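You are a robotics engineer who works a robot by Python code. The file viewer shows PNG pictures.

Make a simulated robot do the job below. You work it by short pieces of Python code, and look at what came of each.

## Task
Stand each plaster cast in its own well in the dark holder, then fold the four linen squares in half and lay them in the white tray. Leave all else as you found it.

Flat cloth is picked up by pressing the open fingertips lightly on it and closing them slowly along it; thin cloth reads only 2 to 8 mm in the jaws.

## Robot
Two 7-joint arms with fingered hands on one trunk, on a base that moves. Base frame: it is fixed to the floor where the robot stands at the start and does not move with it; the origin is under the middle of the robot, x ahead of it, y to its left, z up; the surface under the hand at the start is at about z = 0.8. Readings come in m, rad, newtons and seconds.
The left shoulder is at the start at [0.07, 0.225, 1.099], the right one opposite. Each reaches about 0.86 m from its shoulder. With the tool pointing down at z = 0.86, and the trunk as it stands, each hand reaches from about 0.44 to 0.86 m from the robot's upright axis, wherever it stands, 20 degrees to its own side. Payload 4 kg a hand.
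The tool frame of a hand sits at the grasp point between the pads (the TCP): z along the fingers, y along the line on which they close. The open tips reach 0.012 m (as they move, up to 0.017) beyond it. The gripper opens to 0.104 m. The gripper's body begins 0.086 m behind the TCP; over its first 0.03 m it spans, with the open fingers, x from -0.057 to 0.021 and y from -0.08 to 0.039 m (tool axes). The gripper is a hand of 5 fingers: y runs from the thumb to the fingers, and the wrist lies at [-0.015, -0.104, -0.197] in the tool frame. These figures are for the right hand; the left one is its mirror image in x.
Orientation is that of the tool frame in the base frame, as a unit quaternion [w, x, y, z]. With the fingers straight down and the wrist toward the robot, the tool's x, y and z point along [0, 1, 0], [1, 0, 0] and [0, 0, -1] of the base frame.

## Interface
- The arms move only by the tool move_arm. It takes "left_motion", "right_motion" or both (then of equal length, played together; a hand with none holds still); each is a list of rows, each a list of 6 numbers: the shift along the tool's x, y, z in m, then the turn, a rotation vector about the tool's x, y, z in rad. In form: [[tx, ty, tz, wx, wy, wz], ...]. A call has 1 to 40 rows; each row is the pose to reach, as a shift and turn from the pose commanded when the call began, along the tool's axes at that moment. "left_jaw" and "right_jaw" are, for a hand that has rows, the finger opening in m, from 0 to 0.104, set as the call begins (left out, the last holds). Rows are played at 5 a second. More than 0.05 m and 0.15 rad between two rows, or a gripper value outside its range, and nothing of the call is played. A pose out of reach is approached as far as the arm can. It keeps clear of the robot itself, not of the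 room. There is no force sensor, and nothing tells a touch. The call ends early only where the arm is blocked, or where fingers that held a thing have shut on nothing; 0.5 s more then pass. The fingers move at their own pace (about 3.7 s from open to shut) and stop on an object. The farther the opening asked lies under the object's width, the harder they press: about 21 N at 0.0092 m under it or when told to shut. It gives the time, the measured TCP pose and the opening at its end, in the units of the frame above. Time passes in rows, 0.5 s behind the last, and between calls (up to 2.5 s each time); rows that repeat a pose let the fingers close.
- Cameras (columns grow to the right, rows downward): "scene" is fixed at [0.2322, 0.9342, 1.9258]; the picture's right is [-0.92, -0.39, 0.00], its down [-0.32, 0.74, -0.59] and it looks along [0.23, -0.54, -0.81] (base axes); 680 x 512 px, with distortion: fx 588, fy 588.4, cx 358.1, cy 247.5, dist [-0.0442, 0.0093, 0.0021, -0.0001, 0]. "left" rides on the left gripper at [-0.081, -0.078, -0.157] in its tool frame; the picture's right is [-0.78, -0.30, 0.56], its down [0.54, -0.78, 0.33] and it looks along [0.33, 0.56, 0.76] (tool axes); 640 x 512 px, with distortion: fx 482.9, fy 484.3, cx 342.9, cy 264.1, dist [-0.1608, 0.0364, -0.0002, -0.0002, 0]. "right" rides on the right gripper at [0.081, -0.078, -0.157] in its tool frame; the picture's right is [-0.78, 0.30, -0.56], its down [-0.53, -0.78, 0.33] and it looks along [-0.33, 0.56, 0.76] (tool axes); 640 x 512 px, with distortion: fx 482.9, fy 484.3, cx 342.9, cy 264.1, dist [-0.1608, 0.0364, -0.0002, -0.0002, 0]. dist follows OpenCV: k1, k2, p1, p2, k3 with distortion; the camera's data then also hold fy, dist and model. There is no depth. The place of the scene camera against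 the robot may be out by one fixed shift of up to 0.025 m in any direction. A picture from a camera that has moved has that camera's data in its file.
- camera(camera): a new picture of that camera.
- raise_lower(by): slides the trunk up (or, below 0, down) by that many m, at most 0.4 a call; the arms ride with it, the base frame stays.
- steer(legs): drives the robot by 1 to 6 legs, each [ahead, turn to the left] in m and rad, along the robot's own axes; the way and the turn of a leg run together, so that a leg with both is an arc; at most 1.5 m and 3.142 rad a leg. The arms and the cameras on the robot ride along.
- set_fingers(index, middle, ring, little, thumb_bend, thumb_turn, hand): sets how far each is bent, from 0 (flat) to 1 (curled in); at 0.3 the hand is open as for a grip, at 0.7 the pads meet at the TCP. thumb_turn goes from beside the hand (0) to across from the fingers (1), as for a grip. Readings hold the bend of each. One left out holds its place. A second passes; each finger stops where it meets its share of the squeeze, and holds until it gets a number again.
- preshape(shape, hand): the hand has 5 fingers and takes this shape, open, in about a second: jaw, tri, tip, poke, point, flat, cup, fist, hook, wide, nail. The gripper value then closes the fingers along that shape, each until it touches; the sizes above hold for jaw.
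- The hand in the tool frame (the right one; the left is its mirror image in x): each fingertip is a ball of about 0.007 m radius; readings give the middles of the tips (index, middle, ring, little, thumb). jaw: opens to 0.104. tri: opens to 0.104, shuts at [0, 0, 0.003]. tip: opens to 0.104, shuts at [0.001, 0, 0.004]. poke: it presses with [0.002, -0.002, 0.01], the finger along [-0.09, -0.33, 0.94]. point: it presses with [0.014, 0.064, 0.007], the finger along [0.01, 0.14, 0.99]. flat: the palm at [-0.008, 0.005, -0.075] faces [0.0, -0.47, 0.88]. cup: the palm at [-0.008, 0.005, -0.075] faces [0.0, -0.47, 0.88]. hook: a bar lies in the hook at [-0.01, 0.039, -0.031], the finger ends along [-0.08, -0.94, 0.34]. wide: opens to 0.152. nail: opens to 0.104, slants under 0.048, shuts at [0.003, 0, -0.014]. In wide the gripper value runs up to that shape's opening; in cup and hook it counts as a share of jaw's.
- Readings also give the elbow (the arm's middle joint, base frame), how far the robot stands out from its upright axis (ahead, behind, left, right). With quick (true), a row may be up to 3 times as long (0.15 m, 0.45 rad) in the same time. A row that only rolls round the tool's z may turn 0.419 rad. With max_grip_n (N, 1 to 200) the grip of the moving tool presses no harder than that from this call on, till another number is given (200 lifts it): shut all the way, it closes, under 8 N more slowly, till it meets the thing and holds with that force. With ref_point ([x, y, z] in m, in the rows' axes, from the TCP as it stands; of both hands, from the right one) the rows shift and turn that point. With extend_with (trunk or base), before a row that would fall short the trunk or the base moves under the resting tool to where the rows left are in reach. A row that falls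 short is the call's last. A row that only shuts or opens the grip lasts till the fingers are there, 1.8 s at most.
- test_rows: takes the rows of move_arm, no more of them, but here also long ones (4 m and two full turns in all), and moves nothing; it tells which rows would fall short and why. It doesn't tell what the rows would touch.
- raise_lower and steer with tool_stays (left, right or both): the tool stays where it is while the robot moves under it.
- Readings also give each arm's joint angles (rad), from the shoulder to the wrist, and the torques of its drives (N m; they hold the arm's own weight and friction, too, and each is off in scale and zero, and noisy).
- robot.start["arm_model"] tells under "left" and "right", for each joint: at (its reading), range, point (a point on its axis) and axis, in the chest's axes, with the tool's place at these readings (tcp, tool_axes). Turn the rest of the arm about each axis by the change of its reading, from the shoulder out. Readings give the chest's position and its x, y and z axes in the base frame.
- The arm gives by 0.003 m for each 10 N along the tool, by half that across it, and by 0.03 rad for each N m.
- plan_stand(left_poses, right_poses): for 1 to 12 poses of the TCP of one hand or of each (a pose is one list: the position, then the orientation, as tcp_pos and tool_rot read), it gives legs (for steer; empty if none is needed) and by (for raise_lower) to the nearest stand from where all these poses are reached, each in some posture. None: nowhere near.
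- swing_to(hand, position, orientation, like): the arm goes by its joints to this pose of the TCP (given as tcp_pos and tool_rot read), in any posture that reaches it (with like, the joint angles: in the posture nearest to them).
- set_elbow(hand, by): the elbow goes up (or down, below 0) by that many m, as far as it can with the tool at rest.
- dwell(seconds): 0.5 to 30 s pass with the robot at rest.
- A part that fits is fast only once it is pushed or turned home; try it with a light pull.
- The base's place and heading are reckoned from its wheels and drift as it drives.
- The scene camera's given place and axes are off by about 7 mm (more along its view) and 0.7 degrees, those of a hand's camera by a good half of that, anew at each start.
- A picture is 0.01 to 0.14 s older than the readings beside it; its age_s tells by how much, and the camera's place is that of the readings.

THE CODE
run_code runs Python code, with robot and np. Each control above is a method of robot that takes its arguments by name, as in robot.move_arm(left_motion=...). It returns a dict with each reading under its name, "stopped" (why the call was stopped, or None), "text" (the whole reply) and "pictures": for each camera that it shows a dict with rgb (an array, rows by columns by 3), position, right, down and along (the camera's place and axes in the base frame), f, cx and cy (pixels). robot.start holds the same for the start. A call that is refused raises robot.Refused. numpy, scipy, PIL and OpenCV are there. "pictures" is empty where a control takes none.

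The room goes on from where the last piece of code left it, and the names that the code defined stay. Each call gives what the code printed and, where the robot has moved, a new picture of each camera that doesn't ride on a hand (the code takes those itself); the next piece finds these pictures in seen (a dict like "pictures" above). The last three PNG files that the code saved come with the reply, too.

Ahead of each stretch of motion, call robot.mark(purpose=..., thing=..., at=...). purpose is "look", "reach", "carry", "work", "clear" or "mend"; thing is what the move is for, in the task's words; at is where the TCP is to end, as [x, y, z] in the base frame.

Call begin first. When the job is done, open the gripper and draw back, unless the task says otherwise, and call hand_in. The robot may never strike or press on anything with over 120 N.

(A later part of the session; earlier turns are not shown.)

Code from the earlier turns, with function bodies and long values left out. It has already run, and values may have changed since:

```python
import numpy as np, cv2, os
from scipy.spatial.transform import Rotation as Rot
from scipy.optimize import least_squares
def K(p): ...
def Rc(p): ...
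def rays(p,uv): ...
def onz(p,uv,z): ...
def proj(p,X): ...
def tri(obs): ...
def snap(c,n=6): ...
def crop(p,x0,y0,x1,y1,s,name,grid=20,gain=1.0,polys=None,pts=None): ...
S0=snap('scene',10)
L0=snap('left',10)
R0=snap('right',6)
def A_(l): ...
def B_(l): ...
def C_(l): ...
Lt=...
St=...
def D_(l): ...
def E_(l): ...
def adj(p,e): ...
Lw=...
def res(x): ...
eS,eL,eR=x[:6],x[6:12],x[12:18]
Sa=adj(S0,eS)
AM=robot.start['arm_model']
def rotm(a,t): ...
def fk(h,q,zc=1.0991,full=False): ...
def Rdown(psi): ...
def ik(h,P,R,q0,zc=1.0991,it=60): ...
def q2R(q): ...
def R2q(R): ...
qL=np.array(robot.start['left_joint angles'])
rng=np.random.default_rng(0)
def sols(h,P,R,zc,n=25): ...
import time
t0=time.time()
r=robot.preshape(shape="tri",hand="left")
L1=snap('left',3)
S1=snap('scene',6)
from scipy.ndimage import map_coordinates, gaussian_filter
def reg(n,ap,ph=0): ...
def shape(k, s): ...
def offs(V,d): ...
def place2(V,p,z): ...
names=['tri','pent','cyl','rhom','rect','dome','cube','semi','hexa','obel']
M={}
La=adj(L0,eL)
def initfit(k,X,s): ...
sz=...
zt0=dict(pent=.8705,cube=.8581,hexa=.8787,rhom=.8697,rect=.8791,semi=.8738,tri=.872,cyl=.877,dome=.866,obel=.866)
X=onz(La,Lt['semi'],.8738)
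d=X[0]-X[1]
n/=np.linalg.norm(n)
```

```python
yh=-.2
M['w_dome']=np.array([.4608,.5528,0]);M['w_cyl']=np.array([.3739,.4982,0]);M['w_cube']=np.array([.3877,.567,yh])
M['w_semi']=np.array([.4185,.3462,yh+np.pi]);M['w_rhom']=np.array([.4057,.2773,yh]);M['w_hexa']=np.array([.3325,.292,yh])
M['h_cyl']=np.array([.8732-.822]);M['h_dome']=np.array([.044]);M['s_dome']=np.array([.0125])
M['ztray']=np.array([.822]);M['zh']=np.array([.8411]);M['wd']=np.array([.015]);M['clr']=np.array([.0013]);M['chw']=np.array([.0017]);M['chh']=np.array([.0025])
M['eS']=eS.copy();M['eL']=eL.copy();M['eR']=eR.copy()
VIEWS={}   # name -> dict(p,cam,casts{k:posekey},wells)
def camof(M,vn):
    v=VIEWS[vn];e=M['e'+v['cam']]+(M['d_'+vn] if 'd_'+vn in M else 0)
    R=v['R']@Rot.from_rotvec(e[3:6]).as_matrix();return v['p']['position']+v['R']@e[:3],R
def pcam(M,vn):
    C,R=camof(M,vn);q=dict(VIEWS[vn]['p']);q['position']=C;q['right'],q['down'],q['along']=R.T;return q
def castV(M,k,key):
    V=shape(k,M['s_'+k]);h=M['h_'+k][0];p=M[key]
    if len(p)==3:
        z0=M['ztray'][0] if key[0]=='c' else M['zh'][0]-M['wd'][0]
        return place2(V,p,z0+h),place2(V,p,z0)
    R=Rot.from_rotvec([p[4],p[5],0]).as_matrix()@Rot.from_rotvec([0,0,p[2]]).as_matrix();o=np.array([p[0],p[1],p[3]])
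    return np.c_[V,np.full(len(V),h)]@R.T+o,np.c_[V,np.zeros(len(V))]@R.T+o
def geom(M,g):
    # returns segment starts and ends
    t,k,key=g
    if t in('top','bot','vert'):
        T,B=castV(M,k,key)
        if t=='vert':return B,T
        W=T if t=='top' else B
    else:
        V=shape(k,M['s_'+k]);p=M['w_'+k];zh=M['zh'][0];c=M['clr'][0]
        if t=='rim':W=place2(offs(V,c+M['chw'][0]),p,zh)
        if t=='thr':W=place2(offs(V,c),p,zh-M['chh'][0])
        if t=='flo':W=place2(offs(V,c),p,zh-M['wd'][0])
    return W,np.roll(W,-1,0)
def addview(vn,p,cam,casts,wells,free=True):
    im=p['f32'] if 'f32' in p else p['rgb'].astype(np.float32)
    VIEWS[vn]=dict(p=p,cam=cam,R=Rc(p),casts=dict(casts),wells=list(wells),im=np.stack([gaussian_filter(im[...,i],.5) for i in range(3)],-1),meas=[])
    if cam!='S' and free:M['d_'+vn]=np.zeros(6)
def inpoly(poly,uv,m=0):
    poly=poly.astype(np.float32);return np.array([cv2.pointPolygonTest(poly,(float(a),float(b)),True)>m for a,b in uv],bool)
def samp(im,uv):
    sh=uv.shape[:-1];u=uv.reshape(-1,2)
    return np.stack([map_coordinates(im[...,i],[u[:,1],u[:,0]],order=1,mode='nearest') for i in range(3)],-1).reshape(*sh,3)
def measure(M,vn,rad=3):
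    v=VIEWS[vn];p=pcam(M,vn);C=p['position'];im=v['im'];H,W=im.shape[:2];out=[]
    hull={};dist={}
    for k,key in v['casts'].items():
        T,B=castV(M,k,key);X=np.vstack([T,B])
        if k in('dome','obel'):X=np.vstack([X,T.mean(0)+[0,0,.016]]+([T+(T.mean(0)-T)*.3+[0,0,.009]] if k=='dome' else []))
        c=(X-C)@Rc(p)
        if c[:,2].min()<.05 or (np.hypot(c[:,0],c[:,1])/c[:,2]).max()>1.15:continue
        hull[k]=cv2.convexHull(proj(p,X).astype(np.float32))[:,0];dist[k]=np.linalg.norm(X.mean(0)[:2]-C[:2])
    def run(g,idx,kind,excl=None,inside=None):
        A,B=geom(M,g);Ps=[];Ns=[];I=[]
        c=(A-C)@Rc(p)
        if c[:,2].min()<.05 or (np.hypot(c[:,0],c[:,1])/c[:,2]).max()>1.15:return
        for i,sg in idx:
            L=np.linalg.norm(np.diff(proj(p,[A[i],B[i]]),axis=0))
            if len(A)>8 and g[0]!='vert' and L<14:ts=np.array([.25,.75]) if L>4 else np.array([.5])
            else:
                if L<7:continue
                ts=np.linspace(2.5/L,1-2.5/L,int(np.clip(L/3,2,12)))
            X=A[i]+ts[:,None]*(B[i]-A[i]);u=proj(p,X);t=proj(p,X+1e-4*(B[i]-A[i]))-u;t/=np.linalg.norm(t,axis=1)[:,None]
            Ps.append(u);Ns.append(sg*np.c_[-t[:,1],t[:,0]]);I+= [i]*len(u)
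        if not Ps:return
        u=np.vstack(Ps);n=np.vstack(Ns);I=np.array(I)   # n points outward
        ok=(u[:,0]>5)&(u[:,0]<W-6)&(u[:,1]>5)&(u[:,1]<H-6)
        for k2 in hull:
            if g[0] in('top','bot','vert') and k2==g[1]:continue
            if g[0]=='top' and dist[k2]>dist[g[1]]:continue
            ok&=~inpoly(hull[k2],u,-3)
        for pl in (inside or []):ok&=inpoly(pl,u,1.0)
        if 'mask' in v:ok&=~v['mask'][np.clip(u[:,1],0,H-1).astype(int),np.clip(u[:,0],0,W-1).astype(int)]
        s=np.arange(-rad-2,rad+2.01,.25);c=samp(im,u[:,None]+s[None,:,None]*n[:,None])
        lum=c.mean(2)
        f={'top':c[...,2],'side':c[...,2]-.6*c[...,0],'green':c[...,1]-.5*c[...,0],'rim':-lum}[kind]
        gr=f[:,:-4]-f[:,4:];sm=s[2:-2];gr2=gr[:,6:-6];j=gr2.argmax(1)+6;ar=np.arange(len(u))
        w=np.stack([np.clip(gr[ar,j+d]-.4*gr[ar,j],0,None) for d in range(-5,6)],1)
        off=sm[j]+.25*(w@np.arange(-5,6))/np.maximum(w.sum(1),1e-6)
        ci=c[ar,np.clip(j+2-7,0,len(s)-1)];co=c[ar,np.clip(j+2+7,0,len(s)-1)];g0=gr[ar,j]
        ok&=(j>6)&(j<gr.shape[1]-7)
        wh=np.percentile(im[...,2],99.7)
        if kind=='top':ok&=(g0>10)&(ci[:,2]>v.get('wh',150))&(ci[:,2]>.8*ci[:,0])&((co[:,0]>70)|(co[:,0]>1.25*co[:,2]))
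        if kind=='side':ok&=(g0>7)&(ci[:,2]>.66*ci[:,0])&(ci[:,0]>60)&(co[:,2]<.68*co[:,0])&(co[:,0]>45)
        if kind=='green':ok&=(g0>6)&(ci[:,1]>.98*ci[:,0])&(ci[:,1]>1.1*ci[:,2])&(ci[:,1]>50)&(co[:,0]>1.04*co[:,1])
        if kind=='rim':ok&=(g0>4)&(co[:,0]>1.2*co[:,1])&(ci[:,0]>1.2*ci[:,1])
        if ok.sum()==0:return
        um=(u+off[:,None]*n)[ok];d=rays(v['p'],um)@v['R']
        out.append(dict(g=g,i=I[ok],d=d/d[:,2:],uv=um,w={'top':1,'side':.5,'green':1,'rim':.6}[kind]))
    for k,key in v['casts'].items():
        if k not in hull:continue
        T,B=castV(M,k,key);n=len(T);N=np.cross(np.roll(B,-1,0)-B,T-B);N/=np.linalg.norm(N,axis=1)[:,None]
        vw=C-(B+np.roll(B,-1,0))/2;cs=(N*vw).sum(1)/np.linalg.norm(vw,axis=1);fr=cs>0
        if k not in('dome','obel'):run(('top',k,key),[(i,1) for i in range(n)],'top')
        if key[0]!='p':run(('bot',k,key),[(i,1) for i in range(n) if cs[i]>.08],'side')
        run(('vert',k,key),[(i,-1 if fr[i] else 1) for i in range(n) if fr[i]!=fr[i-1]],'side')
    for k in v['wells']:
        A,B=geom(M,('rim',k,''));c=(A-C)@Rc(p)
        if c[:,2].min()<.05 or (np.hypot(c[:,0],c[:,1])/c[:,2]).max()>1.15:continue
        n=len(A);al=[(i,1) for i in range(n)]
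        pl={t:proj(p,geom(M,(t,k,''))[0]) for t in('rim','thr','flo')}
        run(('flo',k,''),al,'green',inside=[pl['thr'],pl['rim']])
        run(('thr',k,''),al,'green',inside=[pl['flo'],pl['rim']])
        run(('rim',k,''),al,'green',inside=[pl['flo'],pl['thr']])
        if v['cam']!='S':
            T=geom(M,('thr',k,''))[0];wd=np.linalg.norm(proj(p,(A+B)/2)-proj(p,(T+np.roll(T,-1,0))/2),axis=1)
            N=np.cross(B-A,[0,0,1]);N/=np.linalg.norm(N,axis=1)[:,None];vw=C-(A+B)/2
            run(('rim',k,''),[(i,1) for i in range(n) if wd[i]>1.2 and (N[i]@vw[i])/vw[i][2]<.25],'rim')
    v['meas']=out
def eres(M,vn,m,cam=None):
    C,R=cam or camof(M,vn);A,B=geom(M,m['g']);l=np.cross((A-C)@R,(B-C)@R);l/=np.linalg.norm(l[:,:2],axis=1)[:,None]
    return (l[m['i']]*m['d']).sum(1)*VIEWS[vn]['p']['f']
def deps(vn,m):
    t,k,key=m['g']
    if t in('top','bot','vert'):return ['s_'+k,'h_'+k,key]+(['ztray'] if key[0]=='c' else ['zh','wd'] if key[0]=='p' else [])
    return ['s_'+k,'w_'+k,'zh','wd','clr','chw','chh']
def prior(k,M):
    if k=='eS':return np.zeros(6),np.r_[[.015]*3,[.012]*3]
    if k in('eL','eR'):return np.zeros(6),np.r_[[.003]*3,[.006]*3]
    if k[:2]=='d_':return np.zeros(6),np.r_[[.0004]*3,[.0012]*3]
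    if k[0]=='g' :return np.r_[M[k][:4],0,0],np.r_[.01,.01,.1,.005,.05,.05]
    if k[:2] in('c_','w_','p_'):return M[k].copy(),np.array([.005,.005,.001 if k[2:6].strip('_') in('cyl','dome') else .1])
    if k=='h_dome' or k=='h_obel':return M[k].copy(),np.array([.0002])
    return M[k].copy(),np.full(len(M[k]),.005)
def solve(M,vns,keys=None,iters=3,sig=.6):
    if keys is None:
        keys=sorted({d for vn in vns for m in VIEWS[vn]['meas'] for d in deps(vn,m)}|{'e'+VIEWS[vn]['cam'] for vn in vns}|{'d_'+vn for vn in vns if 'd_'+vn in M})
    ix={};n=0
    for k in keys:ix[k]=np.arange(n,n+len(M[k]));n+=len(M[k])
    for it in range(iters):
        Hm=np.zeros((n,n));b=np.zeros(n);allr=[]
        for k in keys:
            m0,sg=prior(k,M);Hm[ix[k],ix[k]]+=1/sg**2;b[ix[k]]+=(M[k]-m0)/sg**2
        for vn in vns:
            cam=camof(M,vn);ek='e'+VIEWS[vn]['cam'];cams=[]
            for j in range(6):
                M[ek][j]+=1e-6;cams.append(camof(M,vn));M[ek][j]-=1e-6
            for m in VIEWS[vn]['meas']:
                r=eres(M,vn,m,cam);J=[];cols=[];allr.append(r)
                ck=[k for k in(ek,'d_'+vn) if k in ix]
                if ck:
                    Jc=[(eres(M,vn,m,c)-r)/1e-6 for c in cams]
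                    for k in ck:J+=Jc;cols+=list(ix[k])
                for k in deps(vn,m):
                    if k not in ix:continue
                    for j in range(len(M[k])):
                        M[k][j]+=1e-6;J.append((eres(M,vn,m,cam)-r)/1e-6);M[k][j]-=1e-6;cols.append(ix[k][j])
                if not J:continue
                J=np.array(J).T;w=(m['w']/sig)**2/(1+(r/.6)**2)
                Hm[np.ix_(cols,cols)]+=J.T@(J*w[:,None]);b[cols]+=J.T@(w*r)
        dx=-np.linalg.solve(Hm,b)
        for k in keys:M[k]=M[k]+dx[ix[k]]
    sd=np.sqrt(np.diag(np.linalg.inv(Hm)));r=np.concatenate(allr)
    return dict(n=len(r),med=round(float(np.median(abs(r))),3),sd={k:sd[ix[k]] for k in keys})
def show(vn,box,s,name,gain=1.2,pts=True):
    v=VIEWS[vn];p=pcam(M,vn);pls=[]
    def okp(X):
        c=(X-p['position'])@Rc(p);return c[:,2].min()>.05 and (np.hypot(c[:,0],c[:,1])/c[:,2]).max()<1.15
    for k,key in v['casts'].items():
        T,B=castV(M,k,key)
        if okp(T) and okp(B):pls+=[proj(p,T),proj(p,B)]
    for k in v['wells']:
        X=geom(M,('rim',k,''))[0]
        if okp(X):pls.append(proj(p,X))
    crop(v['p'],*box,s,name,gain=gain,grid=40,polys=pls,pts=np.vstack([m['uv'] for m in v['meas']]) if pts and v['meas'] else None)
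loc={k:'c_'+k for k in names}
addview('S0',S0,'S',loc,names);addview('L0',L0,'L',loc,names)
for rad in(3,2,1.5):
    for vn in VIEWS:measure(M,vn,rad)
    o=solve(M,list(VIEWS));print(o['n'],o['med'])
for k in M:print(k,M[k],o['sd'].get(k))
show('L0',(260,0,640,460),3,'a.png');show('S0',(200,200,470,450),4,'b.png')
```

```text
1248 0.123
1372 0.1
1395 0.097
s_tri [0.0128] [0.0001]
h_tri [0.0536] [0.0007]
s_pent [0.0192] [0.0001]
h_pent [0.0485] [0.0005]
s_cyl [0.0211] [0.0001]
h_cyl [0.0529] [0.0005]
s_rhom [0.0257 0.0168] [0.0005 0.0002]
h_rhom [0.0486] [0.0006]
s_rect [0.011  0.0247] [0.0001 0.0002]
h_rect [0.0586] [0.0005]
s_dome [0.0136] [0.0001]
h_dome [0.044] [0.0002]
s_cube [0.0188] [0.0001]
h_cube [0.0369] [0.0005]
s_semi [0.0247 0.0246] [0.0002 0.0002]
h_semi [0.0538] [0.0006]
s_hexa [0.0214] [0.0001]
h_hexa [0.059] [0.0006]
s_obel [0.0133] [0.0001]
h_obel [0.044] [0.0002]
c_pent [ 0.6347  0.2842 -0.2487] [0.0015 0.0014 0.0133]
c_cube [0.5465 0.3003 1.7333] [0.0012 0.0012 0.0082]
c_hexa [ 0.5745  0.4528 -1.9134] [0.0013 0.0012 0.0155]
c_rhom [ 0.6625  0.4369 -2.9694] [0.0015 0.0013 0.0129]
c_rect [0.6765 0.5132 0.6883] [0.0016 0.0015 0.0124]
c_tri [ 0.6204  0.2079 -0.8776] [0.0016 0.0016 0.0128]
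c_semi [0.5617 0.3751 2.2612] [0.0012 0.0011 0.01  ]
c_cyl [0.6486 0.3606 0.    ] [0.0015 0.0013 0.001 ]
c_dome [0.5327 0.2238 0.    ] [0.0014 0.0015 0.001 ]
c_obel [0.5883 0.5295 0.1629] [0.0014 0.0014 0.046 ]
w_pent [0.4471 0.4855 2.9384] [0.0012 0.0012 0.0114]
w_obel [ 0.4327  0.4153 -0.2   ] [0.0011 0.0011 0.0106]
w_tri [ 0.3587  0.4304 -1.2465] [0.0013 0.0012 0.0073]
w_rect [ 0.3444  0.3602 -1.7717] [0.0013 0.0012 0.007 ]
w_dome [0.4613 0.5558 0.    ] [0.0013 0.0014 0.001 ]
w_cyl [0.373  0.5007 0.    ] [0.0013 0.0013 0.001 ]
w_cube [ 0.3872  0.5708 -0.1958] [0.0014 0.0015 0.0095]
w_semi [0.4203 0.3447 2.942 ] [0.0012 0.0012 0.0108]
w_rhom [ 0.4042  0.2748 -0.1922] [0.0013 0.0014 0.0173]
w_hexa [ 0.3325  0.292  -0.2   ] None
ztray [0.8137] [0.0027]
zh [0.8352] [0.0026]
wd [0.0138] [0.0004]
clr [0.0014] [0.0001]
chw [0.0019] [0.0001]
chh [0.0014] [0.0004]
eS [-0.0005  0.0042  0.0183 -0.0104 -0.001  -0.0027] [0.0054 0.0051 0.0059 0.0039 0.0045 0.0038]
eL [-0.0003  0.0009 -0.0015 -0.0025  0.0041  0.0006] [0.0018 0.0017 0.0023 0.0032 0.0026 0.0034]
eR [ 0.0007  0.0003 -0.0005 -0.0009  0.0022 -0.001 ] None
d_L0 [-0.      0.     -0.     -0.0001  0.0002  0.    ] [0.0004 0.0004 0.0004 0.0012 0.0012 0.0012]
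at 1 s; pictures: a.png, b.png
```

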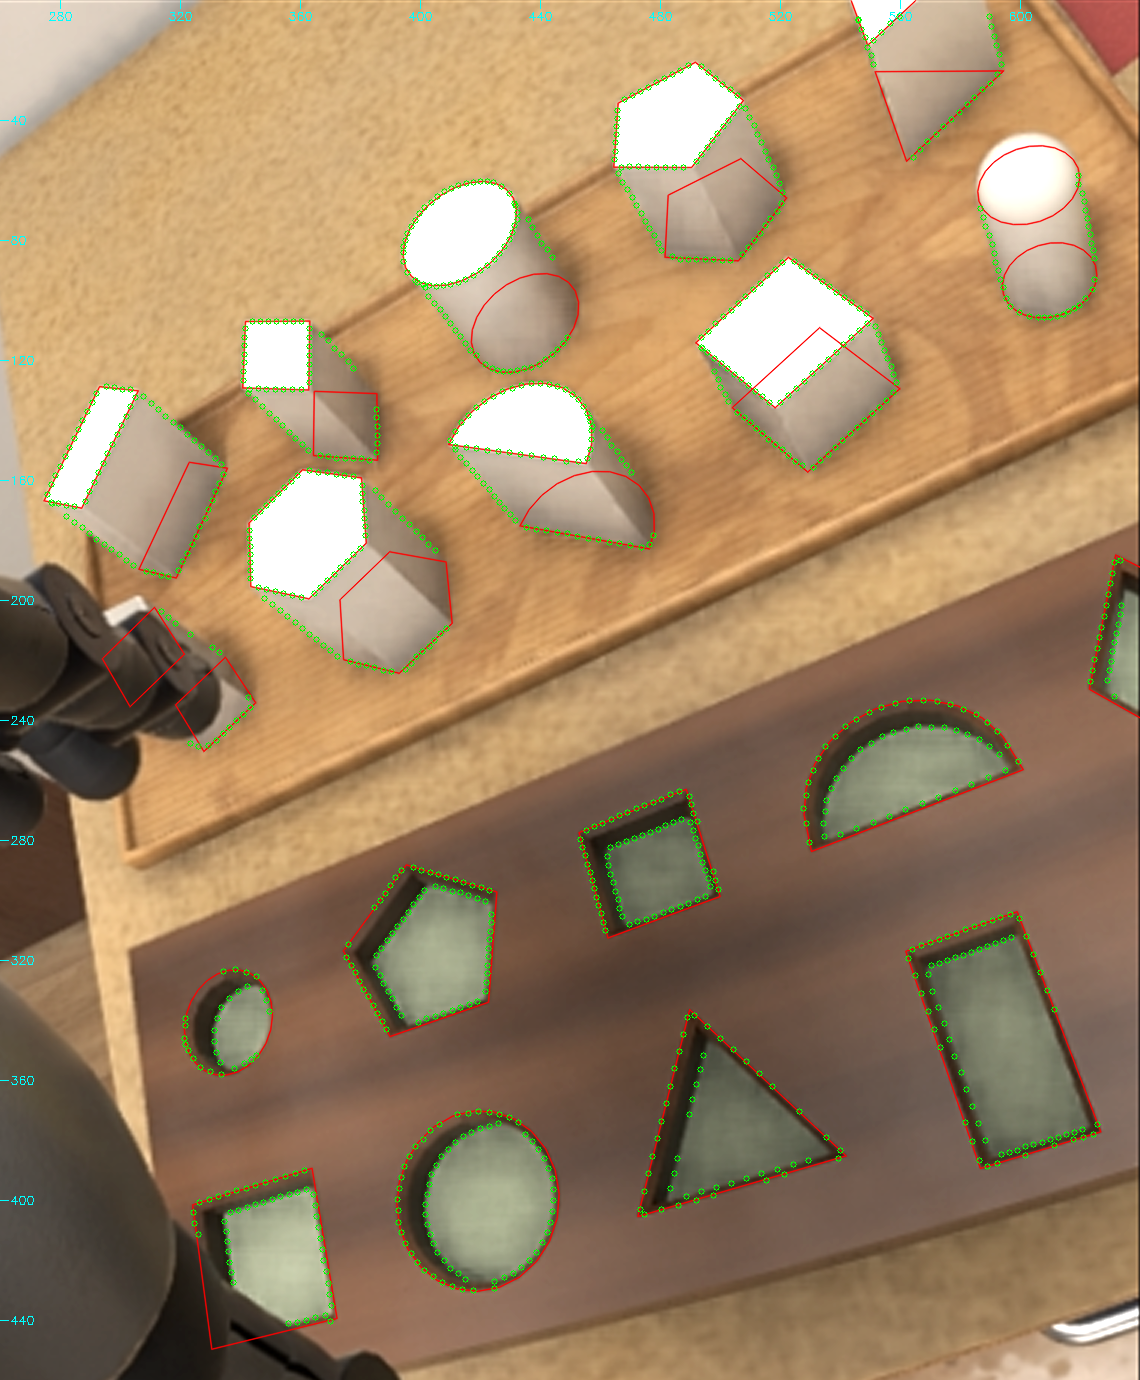

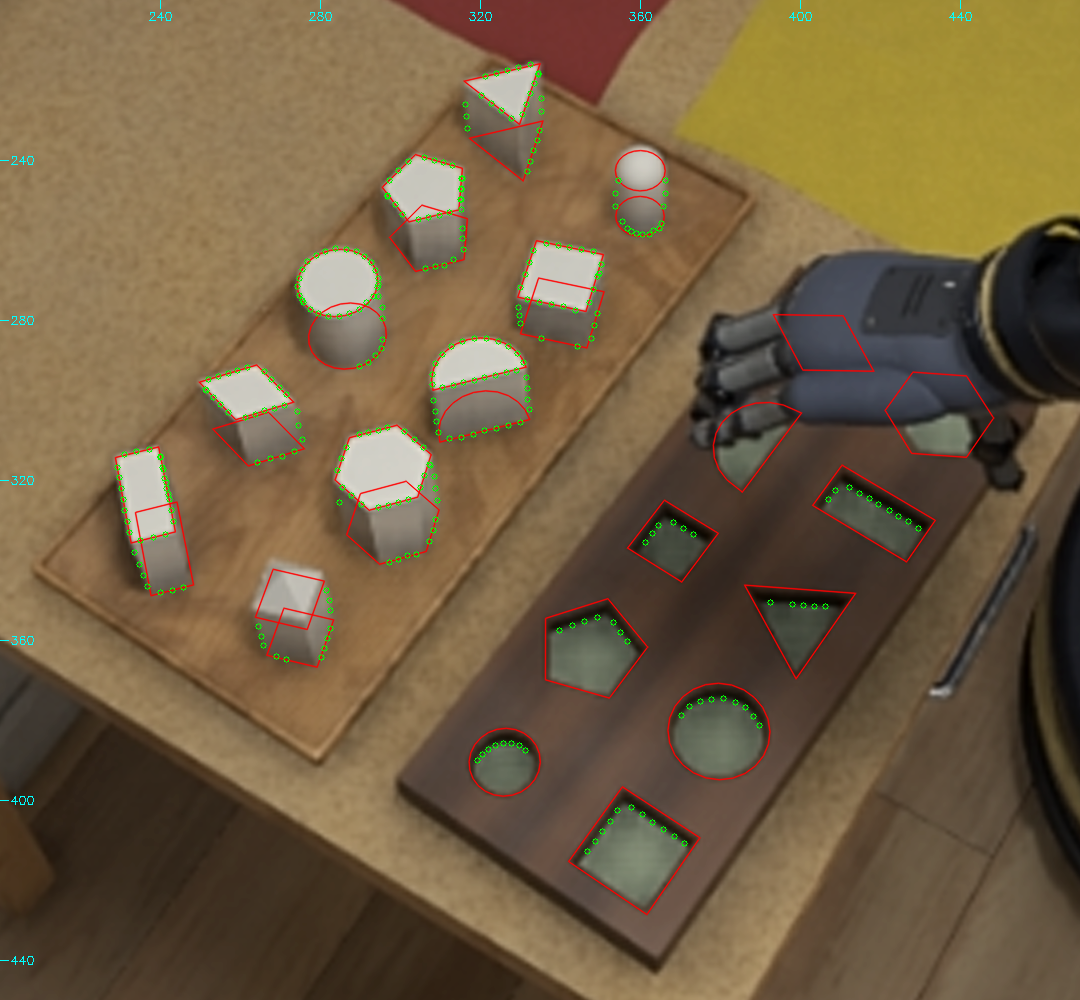

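```python
M['w_hexa']=np.r_[2*M['w_rect'][:2]-M['w_tri'][:2],-.2]
def wrap(a,p=2*np.pi):return (a+p/2)%p-p/2
opts=dict(tri=[(-50.3,-71.4),(9.7,-11.4),(69.7,48.6)],pent=[(-14.2,-47.6),(-14.2,24.4),(21.8,-11.6),(-50.2,-11.6)],rect=[(39.4,78.5),(-50.6,-11.5),(39.4,-101.5)],
 rhom=[(-46.9,-67.8),(66.7,45.8)],cube=[(9.3,-11.4)],obel=[(9.3,-11.4)],hexa=[(10.4,-11.4),(-49.6,-71.4),(-49.6,-11.4)],semi=[(-50.4,-11.5)],cyl=[(-15,-15)],dome=[(-15,-30)])
for seed in ([1.88,0.76,-2.0,1.73,1.12,-0.89,1.2],[1.56,0.83,-1.66,1.73,-2.14,1.11,-2.09]):
 for k in opts:
  for a,b in opts[k]:
    o=[]
    for zc in(1.15,1.2,1.25,1.3):
        q=np.array(seed);P0=np.r_[M['c_'+k][:2],.85];P1=np.r_[M['w_'+k][:2],.86];mm=[]
        for t in np.linspace(0,1,7):
            P=P0+(P1-P0)*t+[0,0,.07*(0<t<1)];q,e,mg=ik('left',P,Rdown(np.radians(a+(b-a)*t)),q,zc);mm.append(mg if e<1e-3 else -1)
        o.append('%5.2f %5.2f'%(mm[0],min(mm[1:])))
    print('%5s %6.1f %6.1f'%(k,a,b),' | '.join(o),q.round(1))
 print()
```

```text
tri  -50.3  -71.4  0.70  0.63 |  0.68  0.63 |  0.69  0.56 |  0.75  0.49 [ 0.8  1.5 -1.5  1.6  2.4 -0.7 -1.7]
  tri    9.7  -11.4  0.61  0.24 |  0.60  0.27 |  0.59  0.32 |  0.59  0.40 [ 1.   1.6 -1.9  2.   0.1 -0.2  1.3]
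  tri   69.7   48.6  0.40  0.10 |  0.45  0.16 |  0.51  0.22 |  0.58  0.31 [ 0.9  1.4 -1.8  2.1  0.2 -1.2  2.1]
 pent  -14.2  -47.6  0.60  0.70 |  0.57  0.62 |  0.54  0.53 |  0.50  0.46 [ 0.8  1.4 -1.5  1.3  2.4 -0.7 -1.5]
 pent  -14.2   24.4  0.60  0.48 |  0.57  0.50 |  0.54  0.55 |  0.50  0.63 [ 0.9  1.4 -1.7  1.8  0.4 -0.7  1.6]
 pent   21.8  -11.6  0.61  0.58 |  0.60  0.60 |  0.60  0.65 |  0.60  0.69 [ 1.1  1.4 -1.8  1.6  1.4 -0.2  0. ]
 pent  -50.2  -11.6  0.78  0.66 |  0.80  0.69 |  0.76  0.74 |  0.72  0.81 [ 1.   1.4 -1.7  1.6  1.4 -0.2  0. ]
 rect   39.4   78.5  0.61  0.08 |  0.61  0.15 |  0.60  0.24 |  0.60  0.30 [ 0.9  1.1 -1.7  2.1  0.5 -1.7  2.6]
 rect  -50.6  -11.5 -1.00  0.09 | -1.00  0.16 | -1.00  0.26 | -1.00  0.38 [ 0.7  1.5 -1.7  2.1 -0.  -0.5  1.4]
 rect   39.4 -101.5  0.61  0.59 |  0.61  0.65 |  0.60  0.68 |  0.60  0.64 [ 0.9  1.3 -1.6  1.7  2.1 -1.  -1.8]
 rhom  -46.9  -67.8  0.61  0.42 |  0.48  0.49 | -1.00  0.57 | -1.00  0.68 [ 0.7  1.2 -1.3  1.8  1.7 -0.6 -0.9]
 rhom   66.7   45.8  0.62  0.11 |  0.62  0.18 |  0.63  0.28 |  0.64  0.38 [ 1.   1.  -1.8  2.1  0.3 -1.6  2.2]
 cube    9.3  -11.4  0.56  0.46 |  0.56  0.49 |  0.56  0.54 |  0.56  0.13 [ 0.8  1.6 -1.7  1.5  2.7 -0.2 -1.3]
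 obel    9.3  -11.4  0.56  0.43 |  0.54  0.50 |  0.49  0.57 |  0.51  0.62 [ 0.9  1.4 -1.7  1.8  0.6 -0.3  0.9]
 hexa   10.4  -11.4  0.57 -1.00 |  0.55 -1.00 |  0.54  0.10 |  0.52  0.19 [ 0.8  1.4 -1.8  2.3 -0.1 -0.7  1.5]
 hexa  -49.6  -71.4  0.59  0.25 |  0.54  0.32 |  0.50  0.41 |  0.47  0.51 [ 0.8  1.4 -1.6  2.   1.8 -0.5 -1.1]
 hexa  -49.6  -11.4  0.59 -1.00 |  0.54 -1.00 |  0.50  0.12 |  0.47  0.23 [ 0.7  1.4 -1.7  2.3 -0.1 -0.7  1.5]
 semi  -50.4  -11.5  0.70  0.25 |  0.68  0.32 |  0.64  0.40 |  0.60  0.48 [ 0.9  1.4 -1.6  2.   0.3 -0.5  1.2]
  cyl  -15.0  -15.0  0.61  0.55 |  0.57  0.57 |  0.53  0.62 |  0.53  0.56 [ 0.9  1.6 -1.7  1.7  2.1 -0.1 -0.8]
 dome  -15.0  -30.0  0.52  0.48 |  0.56  0.51 |  0.55  0.44 |  0.55  0.33 [ 0.9  1.3 -1.5  1.2  2.5 -0.6 -1.4]

  tri  -50.3  -71.4 -1.00 -1.00 | -1.00 -1.00 | -1.00 -1.00 | -1.00 -1.00 [-0.   0.9  0.   1.4 -1.6  1.4 -3. ]
  tri    9.7  -11.4  0.54  0.24 |  0.45  0.26 |  0.37  0.32 |  0.29 -1.00 [ 1.2  1.6 -2.1  2.  -2.8  0.2 -1.9]
  tri   69.7   48.6  0.29  0.10 |  0.35  0.16 |  0.43  0.06 |  0.52 -1.00 [ 0.9  1.4 -1.7  2.1 -2.8  1.2 -1. ]
 pent  -14.2  -47.6  0.40 -1.00 |  0.44 -1.00 |  0.48 -1.00 |  0.52 -1.00 [ 0.2  0.9 -0.1  1.1 -1.6  1.2 -3. ]
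 pent  -14.2   24.4  0.40  0.48 |  0.44  0.41 |  0.48  0.26 |  0.52  0.13 [ 0.7  1.4 -1.4  1.8 -2.7  0.7 -1.6]
 pent   21.8  -11.6  0.55 -1.00 |  0.48 -1.00 |  0.41 -1.00 |  0.34 -1.00 [ 1.3  1.4 -2.1  1.6 -1.7  0.2 -3. ]
 pent  -50.2  -11.6 -1.00 -1.00 | -1.00 -1.00 | -1.00 -1.00 | -1.00 -1.00 [ 1.3  1.4 -2.   1.6 -1.7  0.2 -3. ]
 rect   39.4   78.5  0.77  0.08 |  0.75  0.15 |  0.76  0.25 |  0.60  0.31 [ 1.1  1.1 -1.9  2.1 -2.6  1.7 -0.4]
 rect  -50.6  -11.5 -1.00 -1.00 | -1.00 -1.00 | -1.00 -1.00 | -1.00 -1.00 [-0.3  1.5 -0.6  2.1 -2.8  0.5 -1.8]
 rect   39.4 -101.5  0.77 -1.00 |  0.75 -1.00 |  0.76 -1.00 |  0.60 -1.00 [ 0.2  0.9 -0.3  1.5 -1.6  1.5 -3. ]
 rhom  -46.9  -67.8 -1.00 -1.00 | -1.00 -1.00 | -1.00 -1.00 | -1.00 -1.00 [ 0.4  1.1 -0.8  1.8 -1.6  0.8 -3. ]
 rhom   66.7   45.8  0.64  0.11 |  0.62  0.18 |  0.60  0.22 |  0.59  0.14 [ 1.2  0.9 -2.   2.1 -2.7  1.5 -0.8]
 cube    9.3  -11.4  0.49 -1.00 |  0.38 -1.00 |  0.27 -1.00 |  0.17 -1.00 [ 0.3  1.5 -1.1  1.3 -0.5  0.4 -3. ]
 obel    9.3  -11.4  0.26  0.16 |  0.28  0.22 |  0.30  0.30 |  0.26  0.32 [ 1.   1.4 -1.7  1.8 -2.5  0.3 -2.3]
 hexa   10.4  -11.4  0.64 -1.00 |  0.69 -1.00 |  0.61 -1.00 |  0.52 -1.00 [-0.6  1.  -0.2  2.3 -2.8  0.8 -2.5]
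 hexa  -49.6  -71.4 -1.00 -1.00 | -1.00 -1.00 | -1.00 -1.00 | -1.00 -1.00 [-0.1  1.2 -0.5  1.9 -1.6  0.8 -3. ]
 hexa  -49.6  -11.4 -1.00 -1.00 | -1.00 -1.00 | -1.00 -1.00 | -1.00 -1.00 [-0.6  1.  -0.2  2.3 -2.8  0.8 -2.5]
 semi  -50.4  -11.5 -1.00 -1.00 | -1.00 -1.00 | -1.00 -1.00 | -1.00 -1.00 [ 0.5  1.4 -1.2  2.  -2.7  0.6 -2.1]
  cyl  -15.0  -15.0 -1.00 -1.00 | -1.00 -1.00 | -1.00 -1.00 | -1.00 -1.00 [ 1.7  1.6 -2.5  1.7 -1.3  0.2 -3. ]
 dome  -15.0  -30.0  0.52 -1.00 |  0.46 -1.00 |  0.33 -1.00 |  0.23 -1.00 [ 0.2  1.  -0.1  1.  -1.6  1.1 -3. ]
at 1 s; pictures: none, as the robot has not moved
```

```python
zc=1.22
P=np.r_[M['c_cyl'][:2],.96];R=Rdown(np.radians(-12))
for seed in ([1.4,0.9,-1.4,1.3,1.5,-0.7,0.2],[1.0,0.9,-0.8,1.3,1.1,-1.0,0.2],[0.6,0.9,-0.4,1.3,1.1,-1.0,0.2]):
    q,e,mg=ik('left',P,R,seed,zc);print(q,e,mg,fk('left',q,zc,True)[3][3])
    for t in np.linspace(0,1,6):
        p,Rt,ax,pt=fk('left',qL+(q-qL)*t,zc,True);print('   ',p,Rt[:,2],pt[3])
```

```text
[ 1.3897  1.0205 -1.4941  1.4099  1.3456 -0.8459  0.2404] 7.146077568497808e-07 1.0715113322624088 [0.2567 0.4957 1.1874]
    [0.3403 0.4393 1.1697] [-0.      0.0021 -1.    ] [0.0257 0.5465 1.1578]
    [0.4072 0.4282 1.1224] [ 0.0086 -0.2252 -0.9743] [0.0591 0.5405 1.1224]
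    [0.4795 0.3932 1.0712] [-0.0124 -0.3568 -0.9341] [0.1088 0.5313 1.1022]
    [0.5458 0.3474 1.022 ] [-0.0463 -0.367  -0.9291] [0.1662 0.5196 1.1053]
    [0.6008 0.3238 0.9798] [-0.0528 -0.246  -0.9678] [0.2194 0.5071 1.1346]
    [0.6486 0.3606 0.96  ] [-0.  0. -1.] [0.2567 0.4957 1.1874]
[ 0.9871  0.9242 -0.854   1.4098  1.1128 -1.0911  0.1349] 9.639021493537138e-07 0.9160459729606194 [0.2531 0.4791 1.1148]
    [0.3403 0.4393 1.1697] [-0.      0.0021 -1.    ] [0.0257 0.5465 1.1578]
    [0.3947 0.4563 1.1273] [ 0.0255 -0.1705 -0.985 ] [0.0479 0.5391 1.1199]
    [0.4586 0.4498 1.074 ] [ 0.0253 -0.2779 -0.9603] [0.0875 0.5283 1.0901]
    [0.5265 0.4193 1.0218] [ 0.0009 -0.2966 -0.955 ] [0.1402 0.5142 1.0764]
    [0.5906 0.3807 0.981 ] [-0.0207 -0.2067 -0.9782] [0.1984 0.4974 1.084 ]
    [0.6486 0.3606 0.96  ] [-0.  0. -1.] [0.2531 0.4791 1.1148]
[ 0.8511  0.8244 -0.5852  1.4097  0.9866 -1.213   0.0584] 1.920222463496847e-06 0.7941297778996466 [0.2555 0.4596 1.0795]
    [0.3403 0.4393 1.1697] [-0.      0.0021 -1.    ] [0.0257 0.5465 1.1578]
    [0.3876 0.4702 1.1284] [ 0.0351 -0.149  -0.9882] [0.0423 0.5372 1.1155]
    [0.4463 0.4752 1.0725] [ 0.0413 -0.248  -0.9679] [0.0787 0.5237 1.079 ]
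    [0.5141 0.4495 1.0173] [ 0.0171 -0.2712 -0.9624] [0.1313 0.5059 1.0571]
    [0.5834 0.4036 0.9768] [-0.0117 -0.1934 -0.981 ] [0.1933 0.4842 1.0563]
    [0.6486 0.3606 0.96  ] [ 0. -0. -1.] [0.2555 0.4596 1.0795]
at 1 s; pictures: none, as the robot has not moved
```

```python
# camera in the tool frame, from the start readings
CT={}
for h,p in(('left',L0),('right',R0)):
    Rt=q2R(robot.start[h+'_tool_rot']);CT[h]=(Rt.T@(p['position']-np.array(robot.start[h+'_tcp_pos'])),Rt.T@Rc(p))
print(CT)
def brief(r,hs=('left',)):
    for h in hs:
        R=q2R(r[h+'_tool_rot'])
        print('t',r['t'],h,r[h+'_tcp_pos'],'psi %.1f'%np.degrees(np.arctan2(R[1,1],R[0,1])),'z',R[:,2].round(3),'gap',r[h+'_finger_gap'],'q',np.round(r[h+'_joint angles'],2),'chest',r['chest position'][2],'STOP:' ,r['stopped'])
        print('    tips',[r[h+'_fingertips'][i] for i in(0,1,4)],'tq',r[h+'_joint torques'])
robot.mark(purpose="reach",thing="plaster cast (cylinder)",at=[float(v) for v in P])
r=robot.raise_lower(by=0.12);brief(r)
r=robot.swing_to(hand='left',position=P.tolist(),orientation=R2q(R),like=[1.25,1.0,-1.3,1.41,1.28,-0.92,0.22]);brief(r);ST=r
print(r['text'][:300])
L2=snap('left',5);S2=snap('scene',8)
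addview('L2',L2,'L',loc,names);addview('S2',S2,'S',loc,names)
show('L2',(0,0,640,512),2,'a.png',pts=False);show('S2',(200,200,500,450),4,'b.png',pts=False)
```

```text
{'left': (array([-0.0811, -0.0774, -0.1571]), array([[-0.7765,  0.5344,  0.3339],
       [-0.2961, -0.7771,  0.5554],
       [ 0.5563,  0.3324,  0.7616]])), 'right': (array([ 0.0814, -0.077 , -0.157 ]), array([[-0.7766, -0.5334, -0.3353],
       [ 0.2939, -0.7775,  0.556 ],
       [-0.5573,  0.3332,  0.7606]]))}
t 3.0 left [0.341, 0.4393, 1.1677] psi -0.2 z [ 0.     0.003 -1.   ] gap 0.1022 q [-0.66  1.28  1.42  2.23  1.57 -1.7   0.37] chest 1.2186 STOP: None
    tips [[-0.0086, 0.0581, 0.0031], [0.0085, 0.0584, 0.0039], [-0.0001, -0.0599, 0.0025]] tq [4.01, 9.53, 6.45, 1.01, -0.34, 0.7, 0.2]
t 7.7 left [0.6493, 0.3604, 0.9599] psi -11.9 z [-0.002 -0.001 -1.   ] gap 0.1022 q [ 1.23  1.   -1.24  1.41  1.26 -0.94  0.21] chest 1.2182 STOP: None
    tips [[-0.0086, 0.0581, 0.0031], [0.0085, 0.0584, 0.0039], [-0.0001, -0.0599, 0.0025]] tq [16.19, 2.83, 8.3, 3.63, -0.32, 0.96, 0.19]
t: 7.7
left_tcp_pos: [0.6493, 0.3604, 0.9599]
left_tool_rot: [0.0, 0.777, 0.63, -0.001]
left_finger_gap: 0.1022
left_shape: tri
left_bend: [0.31, 0.3, 0.95, 0.96, 0.3, 0.97]
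left_fingertips: [[-0.0086, 0.0581, 0.0031], [0.0085, 0.0584, 0.0039], [0.0246, -0.0071, -0.0546], [0.036, -0.0071, -0.0615],
at 8 s; pictures: scene, a.png, b.png
```

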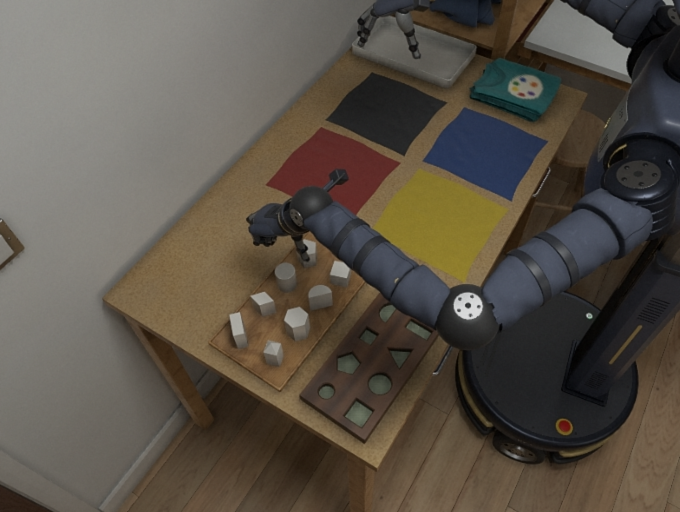

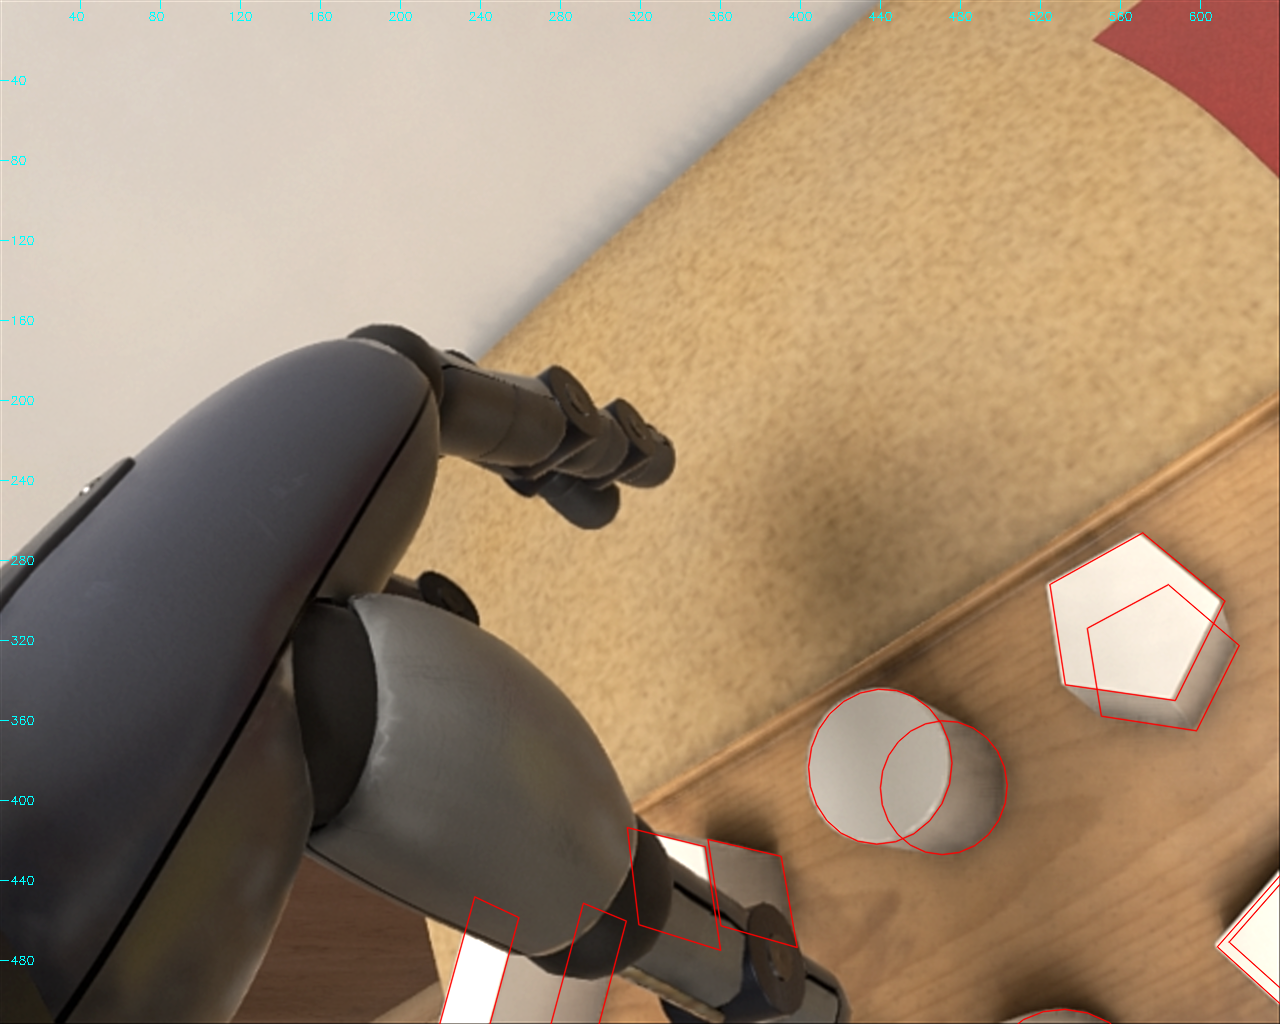

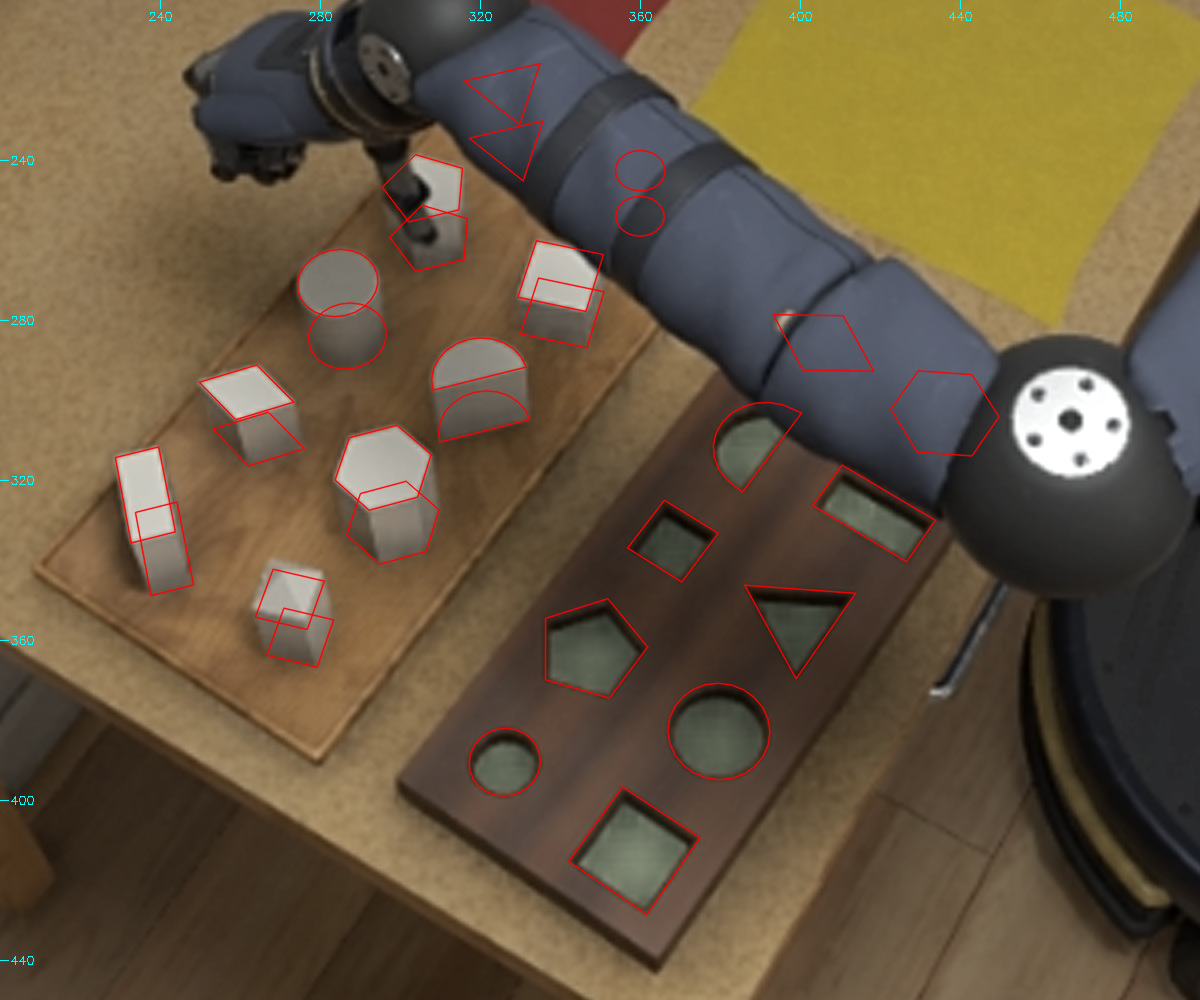

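```python
del VIEWS['S2']
VIEWS['L2']['wh']=120
for rad in(2.5,1.5):
    measure(M,'L2',rad);o=solve(M,list(VIEWS));print(o['n'],o['med'])
for k in ['eL','d_L0','d_L2','ztray','zh','c_cyl','w_cyl','h_cyl','s_cyl']:print(k,M[k],o['sd'].get(k))
def toolpose(p,h='left'):
    c,Rct=CT[h];Rt=Rc(p)@Rct.T;return p['position']-Rt@c,Rt
def tipcircles(vn,r,h='left'):
    p=pcam(M,vn);P,Rt=toolpose(VIEWS[vn]['p'],h);out=[]
    for i in(0,1,4):
        X=P+Rt@np.array(r[h+'_fingertips'][i]);d=X-p['position'];d/=np.linalg.norm(d)
        a=np.cross(d,[1,0,0]);a/=np.linalg.norm(a);b=np.cross(d,a);t=np.linspace(0,2*np.pi,24)[:,None]
        out.append(proj(p,X+.007*(np.cos(t)*a+np.sin(t)*b)))
    return out
crop(L2,240,160,480,512,4,'a.png',gain=1.6,polys=tipcircles('L2',ST))
show('L2',(300,240,640,512),4,'b.png')
```

```text
1579 0.097
1584 0.096
eL [-0.0003  0.0004 -0.0009 -0.0031  0.0041 -0.0004] [0.0016 0.0013 0.0019 0.0019 0.002  0.0021]
d_L0 [-0.      0.     -0.     -0.0005  0.     -0.0003] [0.0004 0.0004 0.0004 0.0011 0.0011 0.001 ]
d_L2 [ 0.     -0.     -0.      0.0003  0.0001  0.0003] [0.0004 0.0004 0.0004 0.0011 0.0011 0.001 ]
ztray [0.8122] [0.0024]
zh [0.8337] [0.0024]
c_cyl [0.6503 0.3609 0.0001] [0.0011 0.0011 0.001 ]
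w_cyl [0.3737 0.501  0.    ] [0.0012 0.0012 0.001 ]
h_cyl [0.0531] [0.0003]
s_cyl [0.0213] [0.0001]
at 8 s; pictures: a.png, b.png
```

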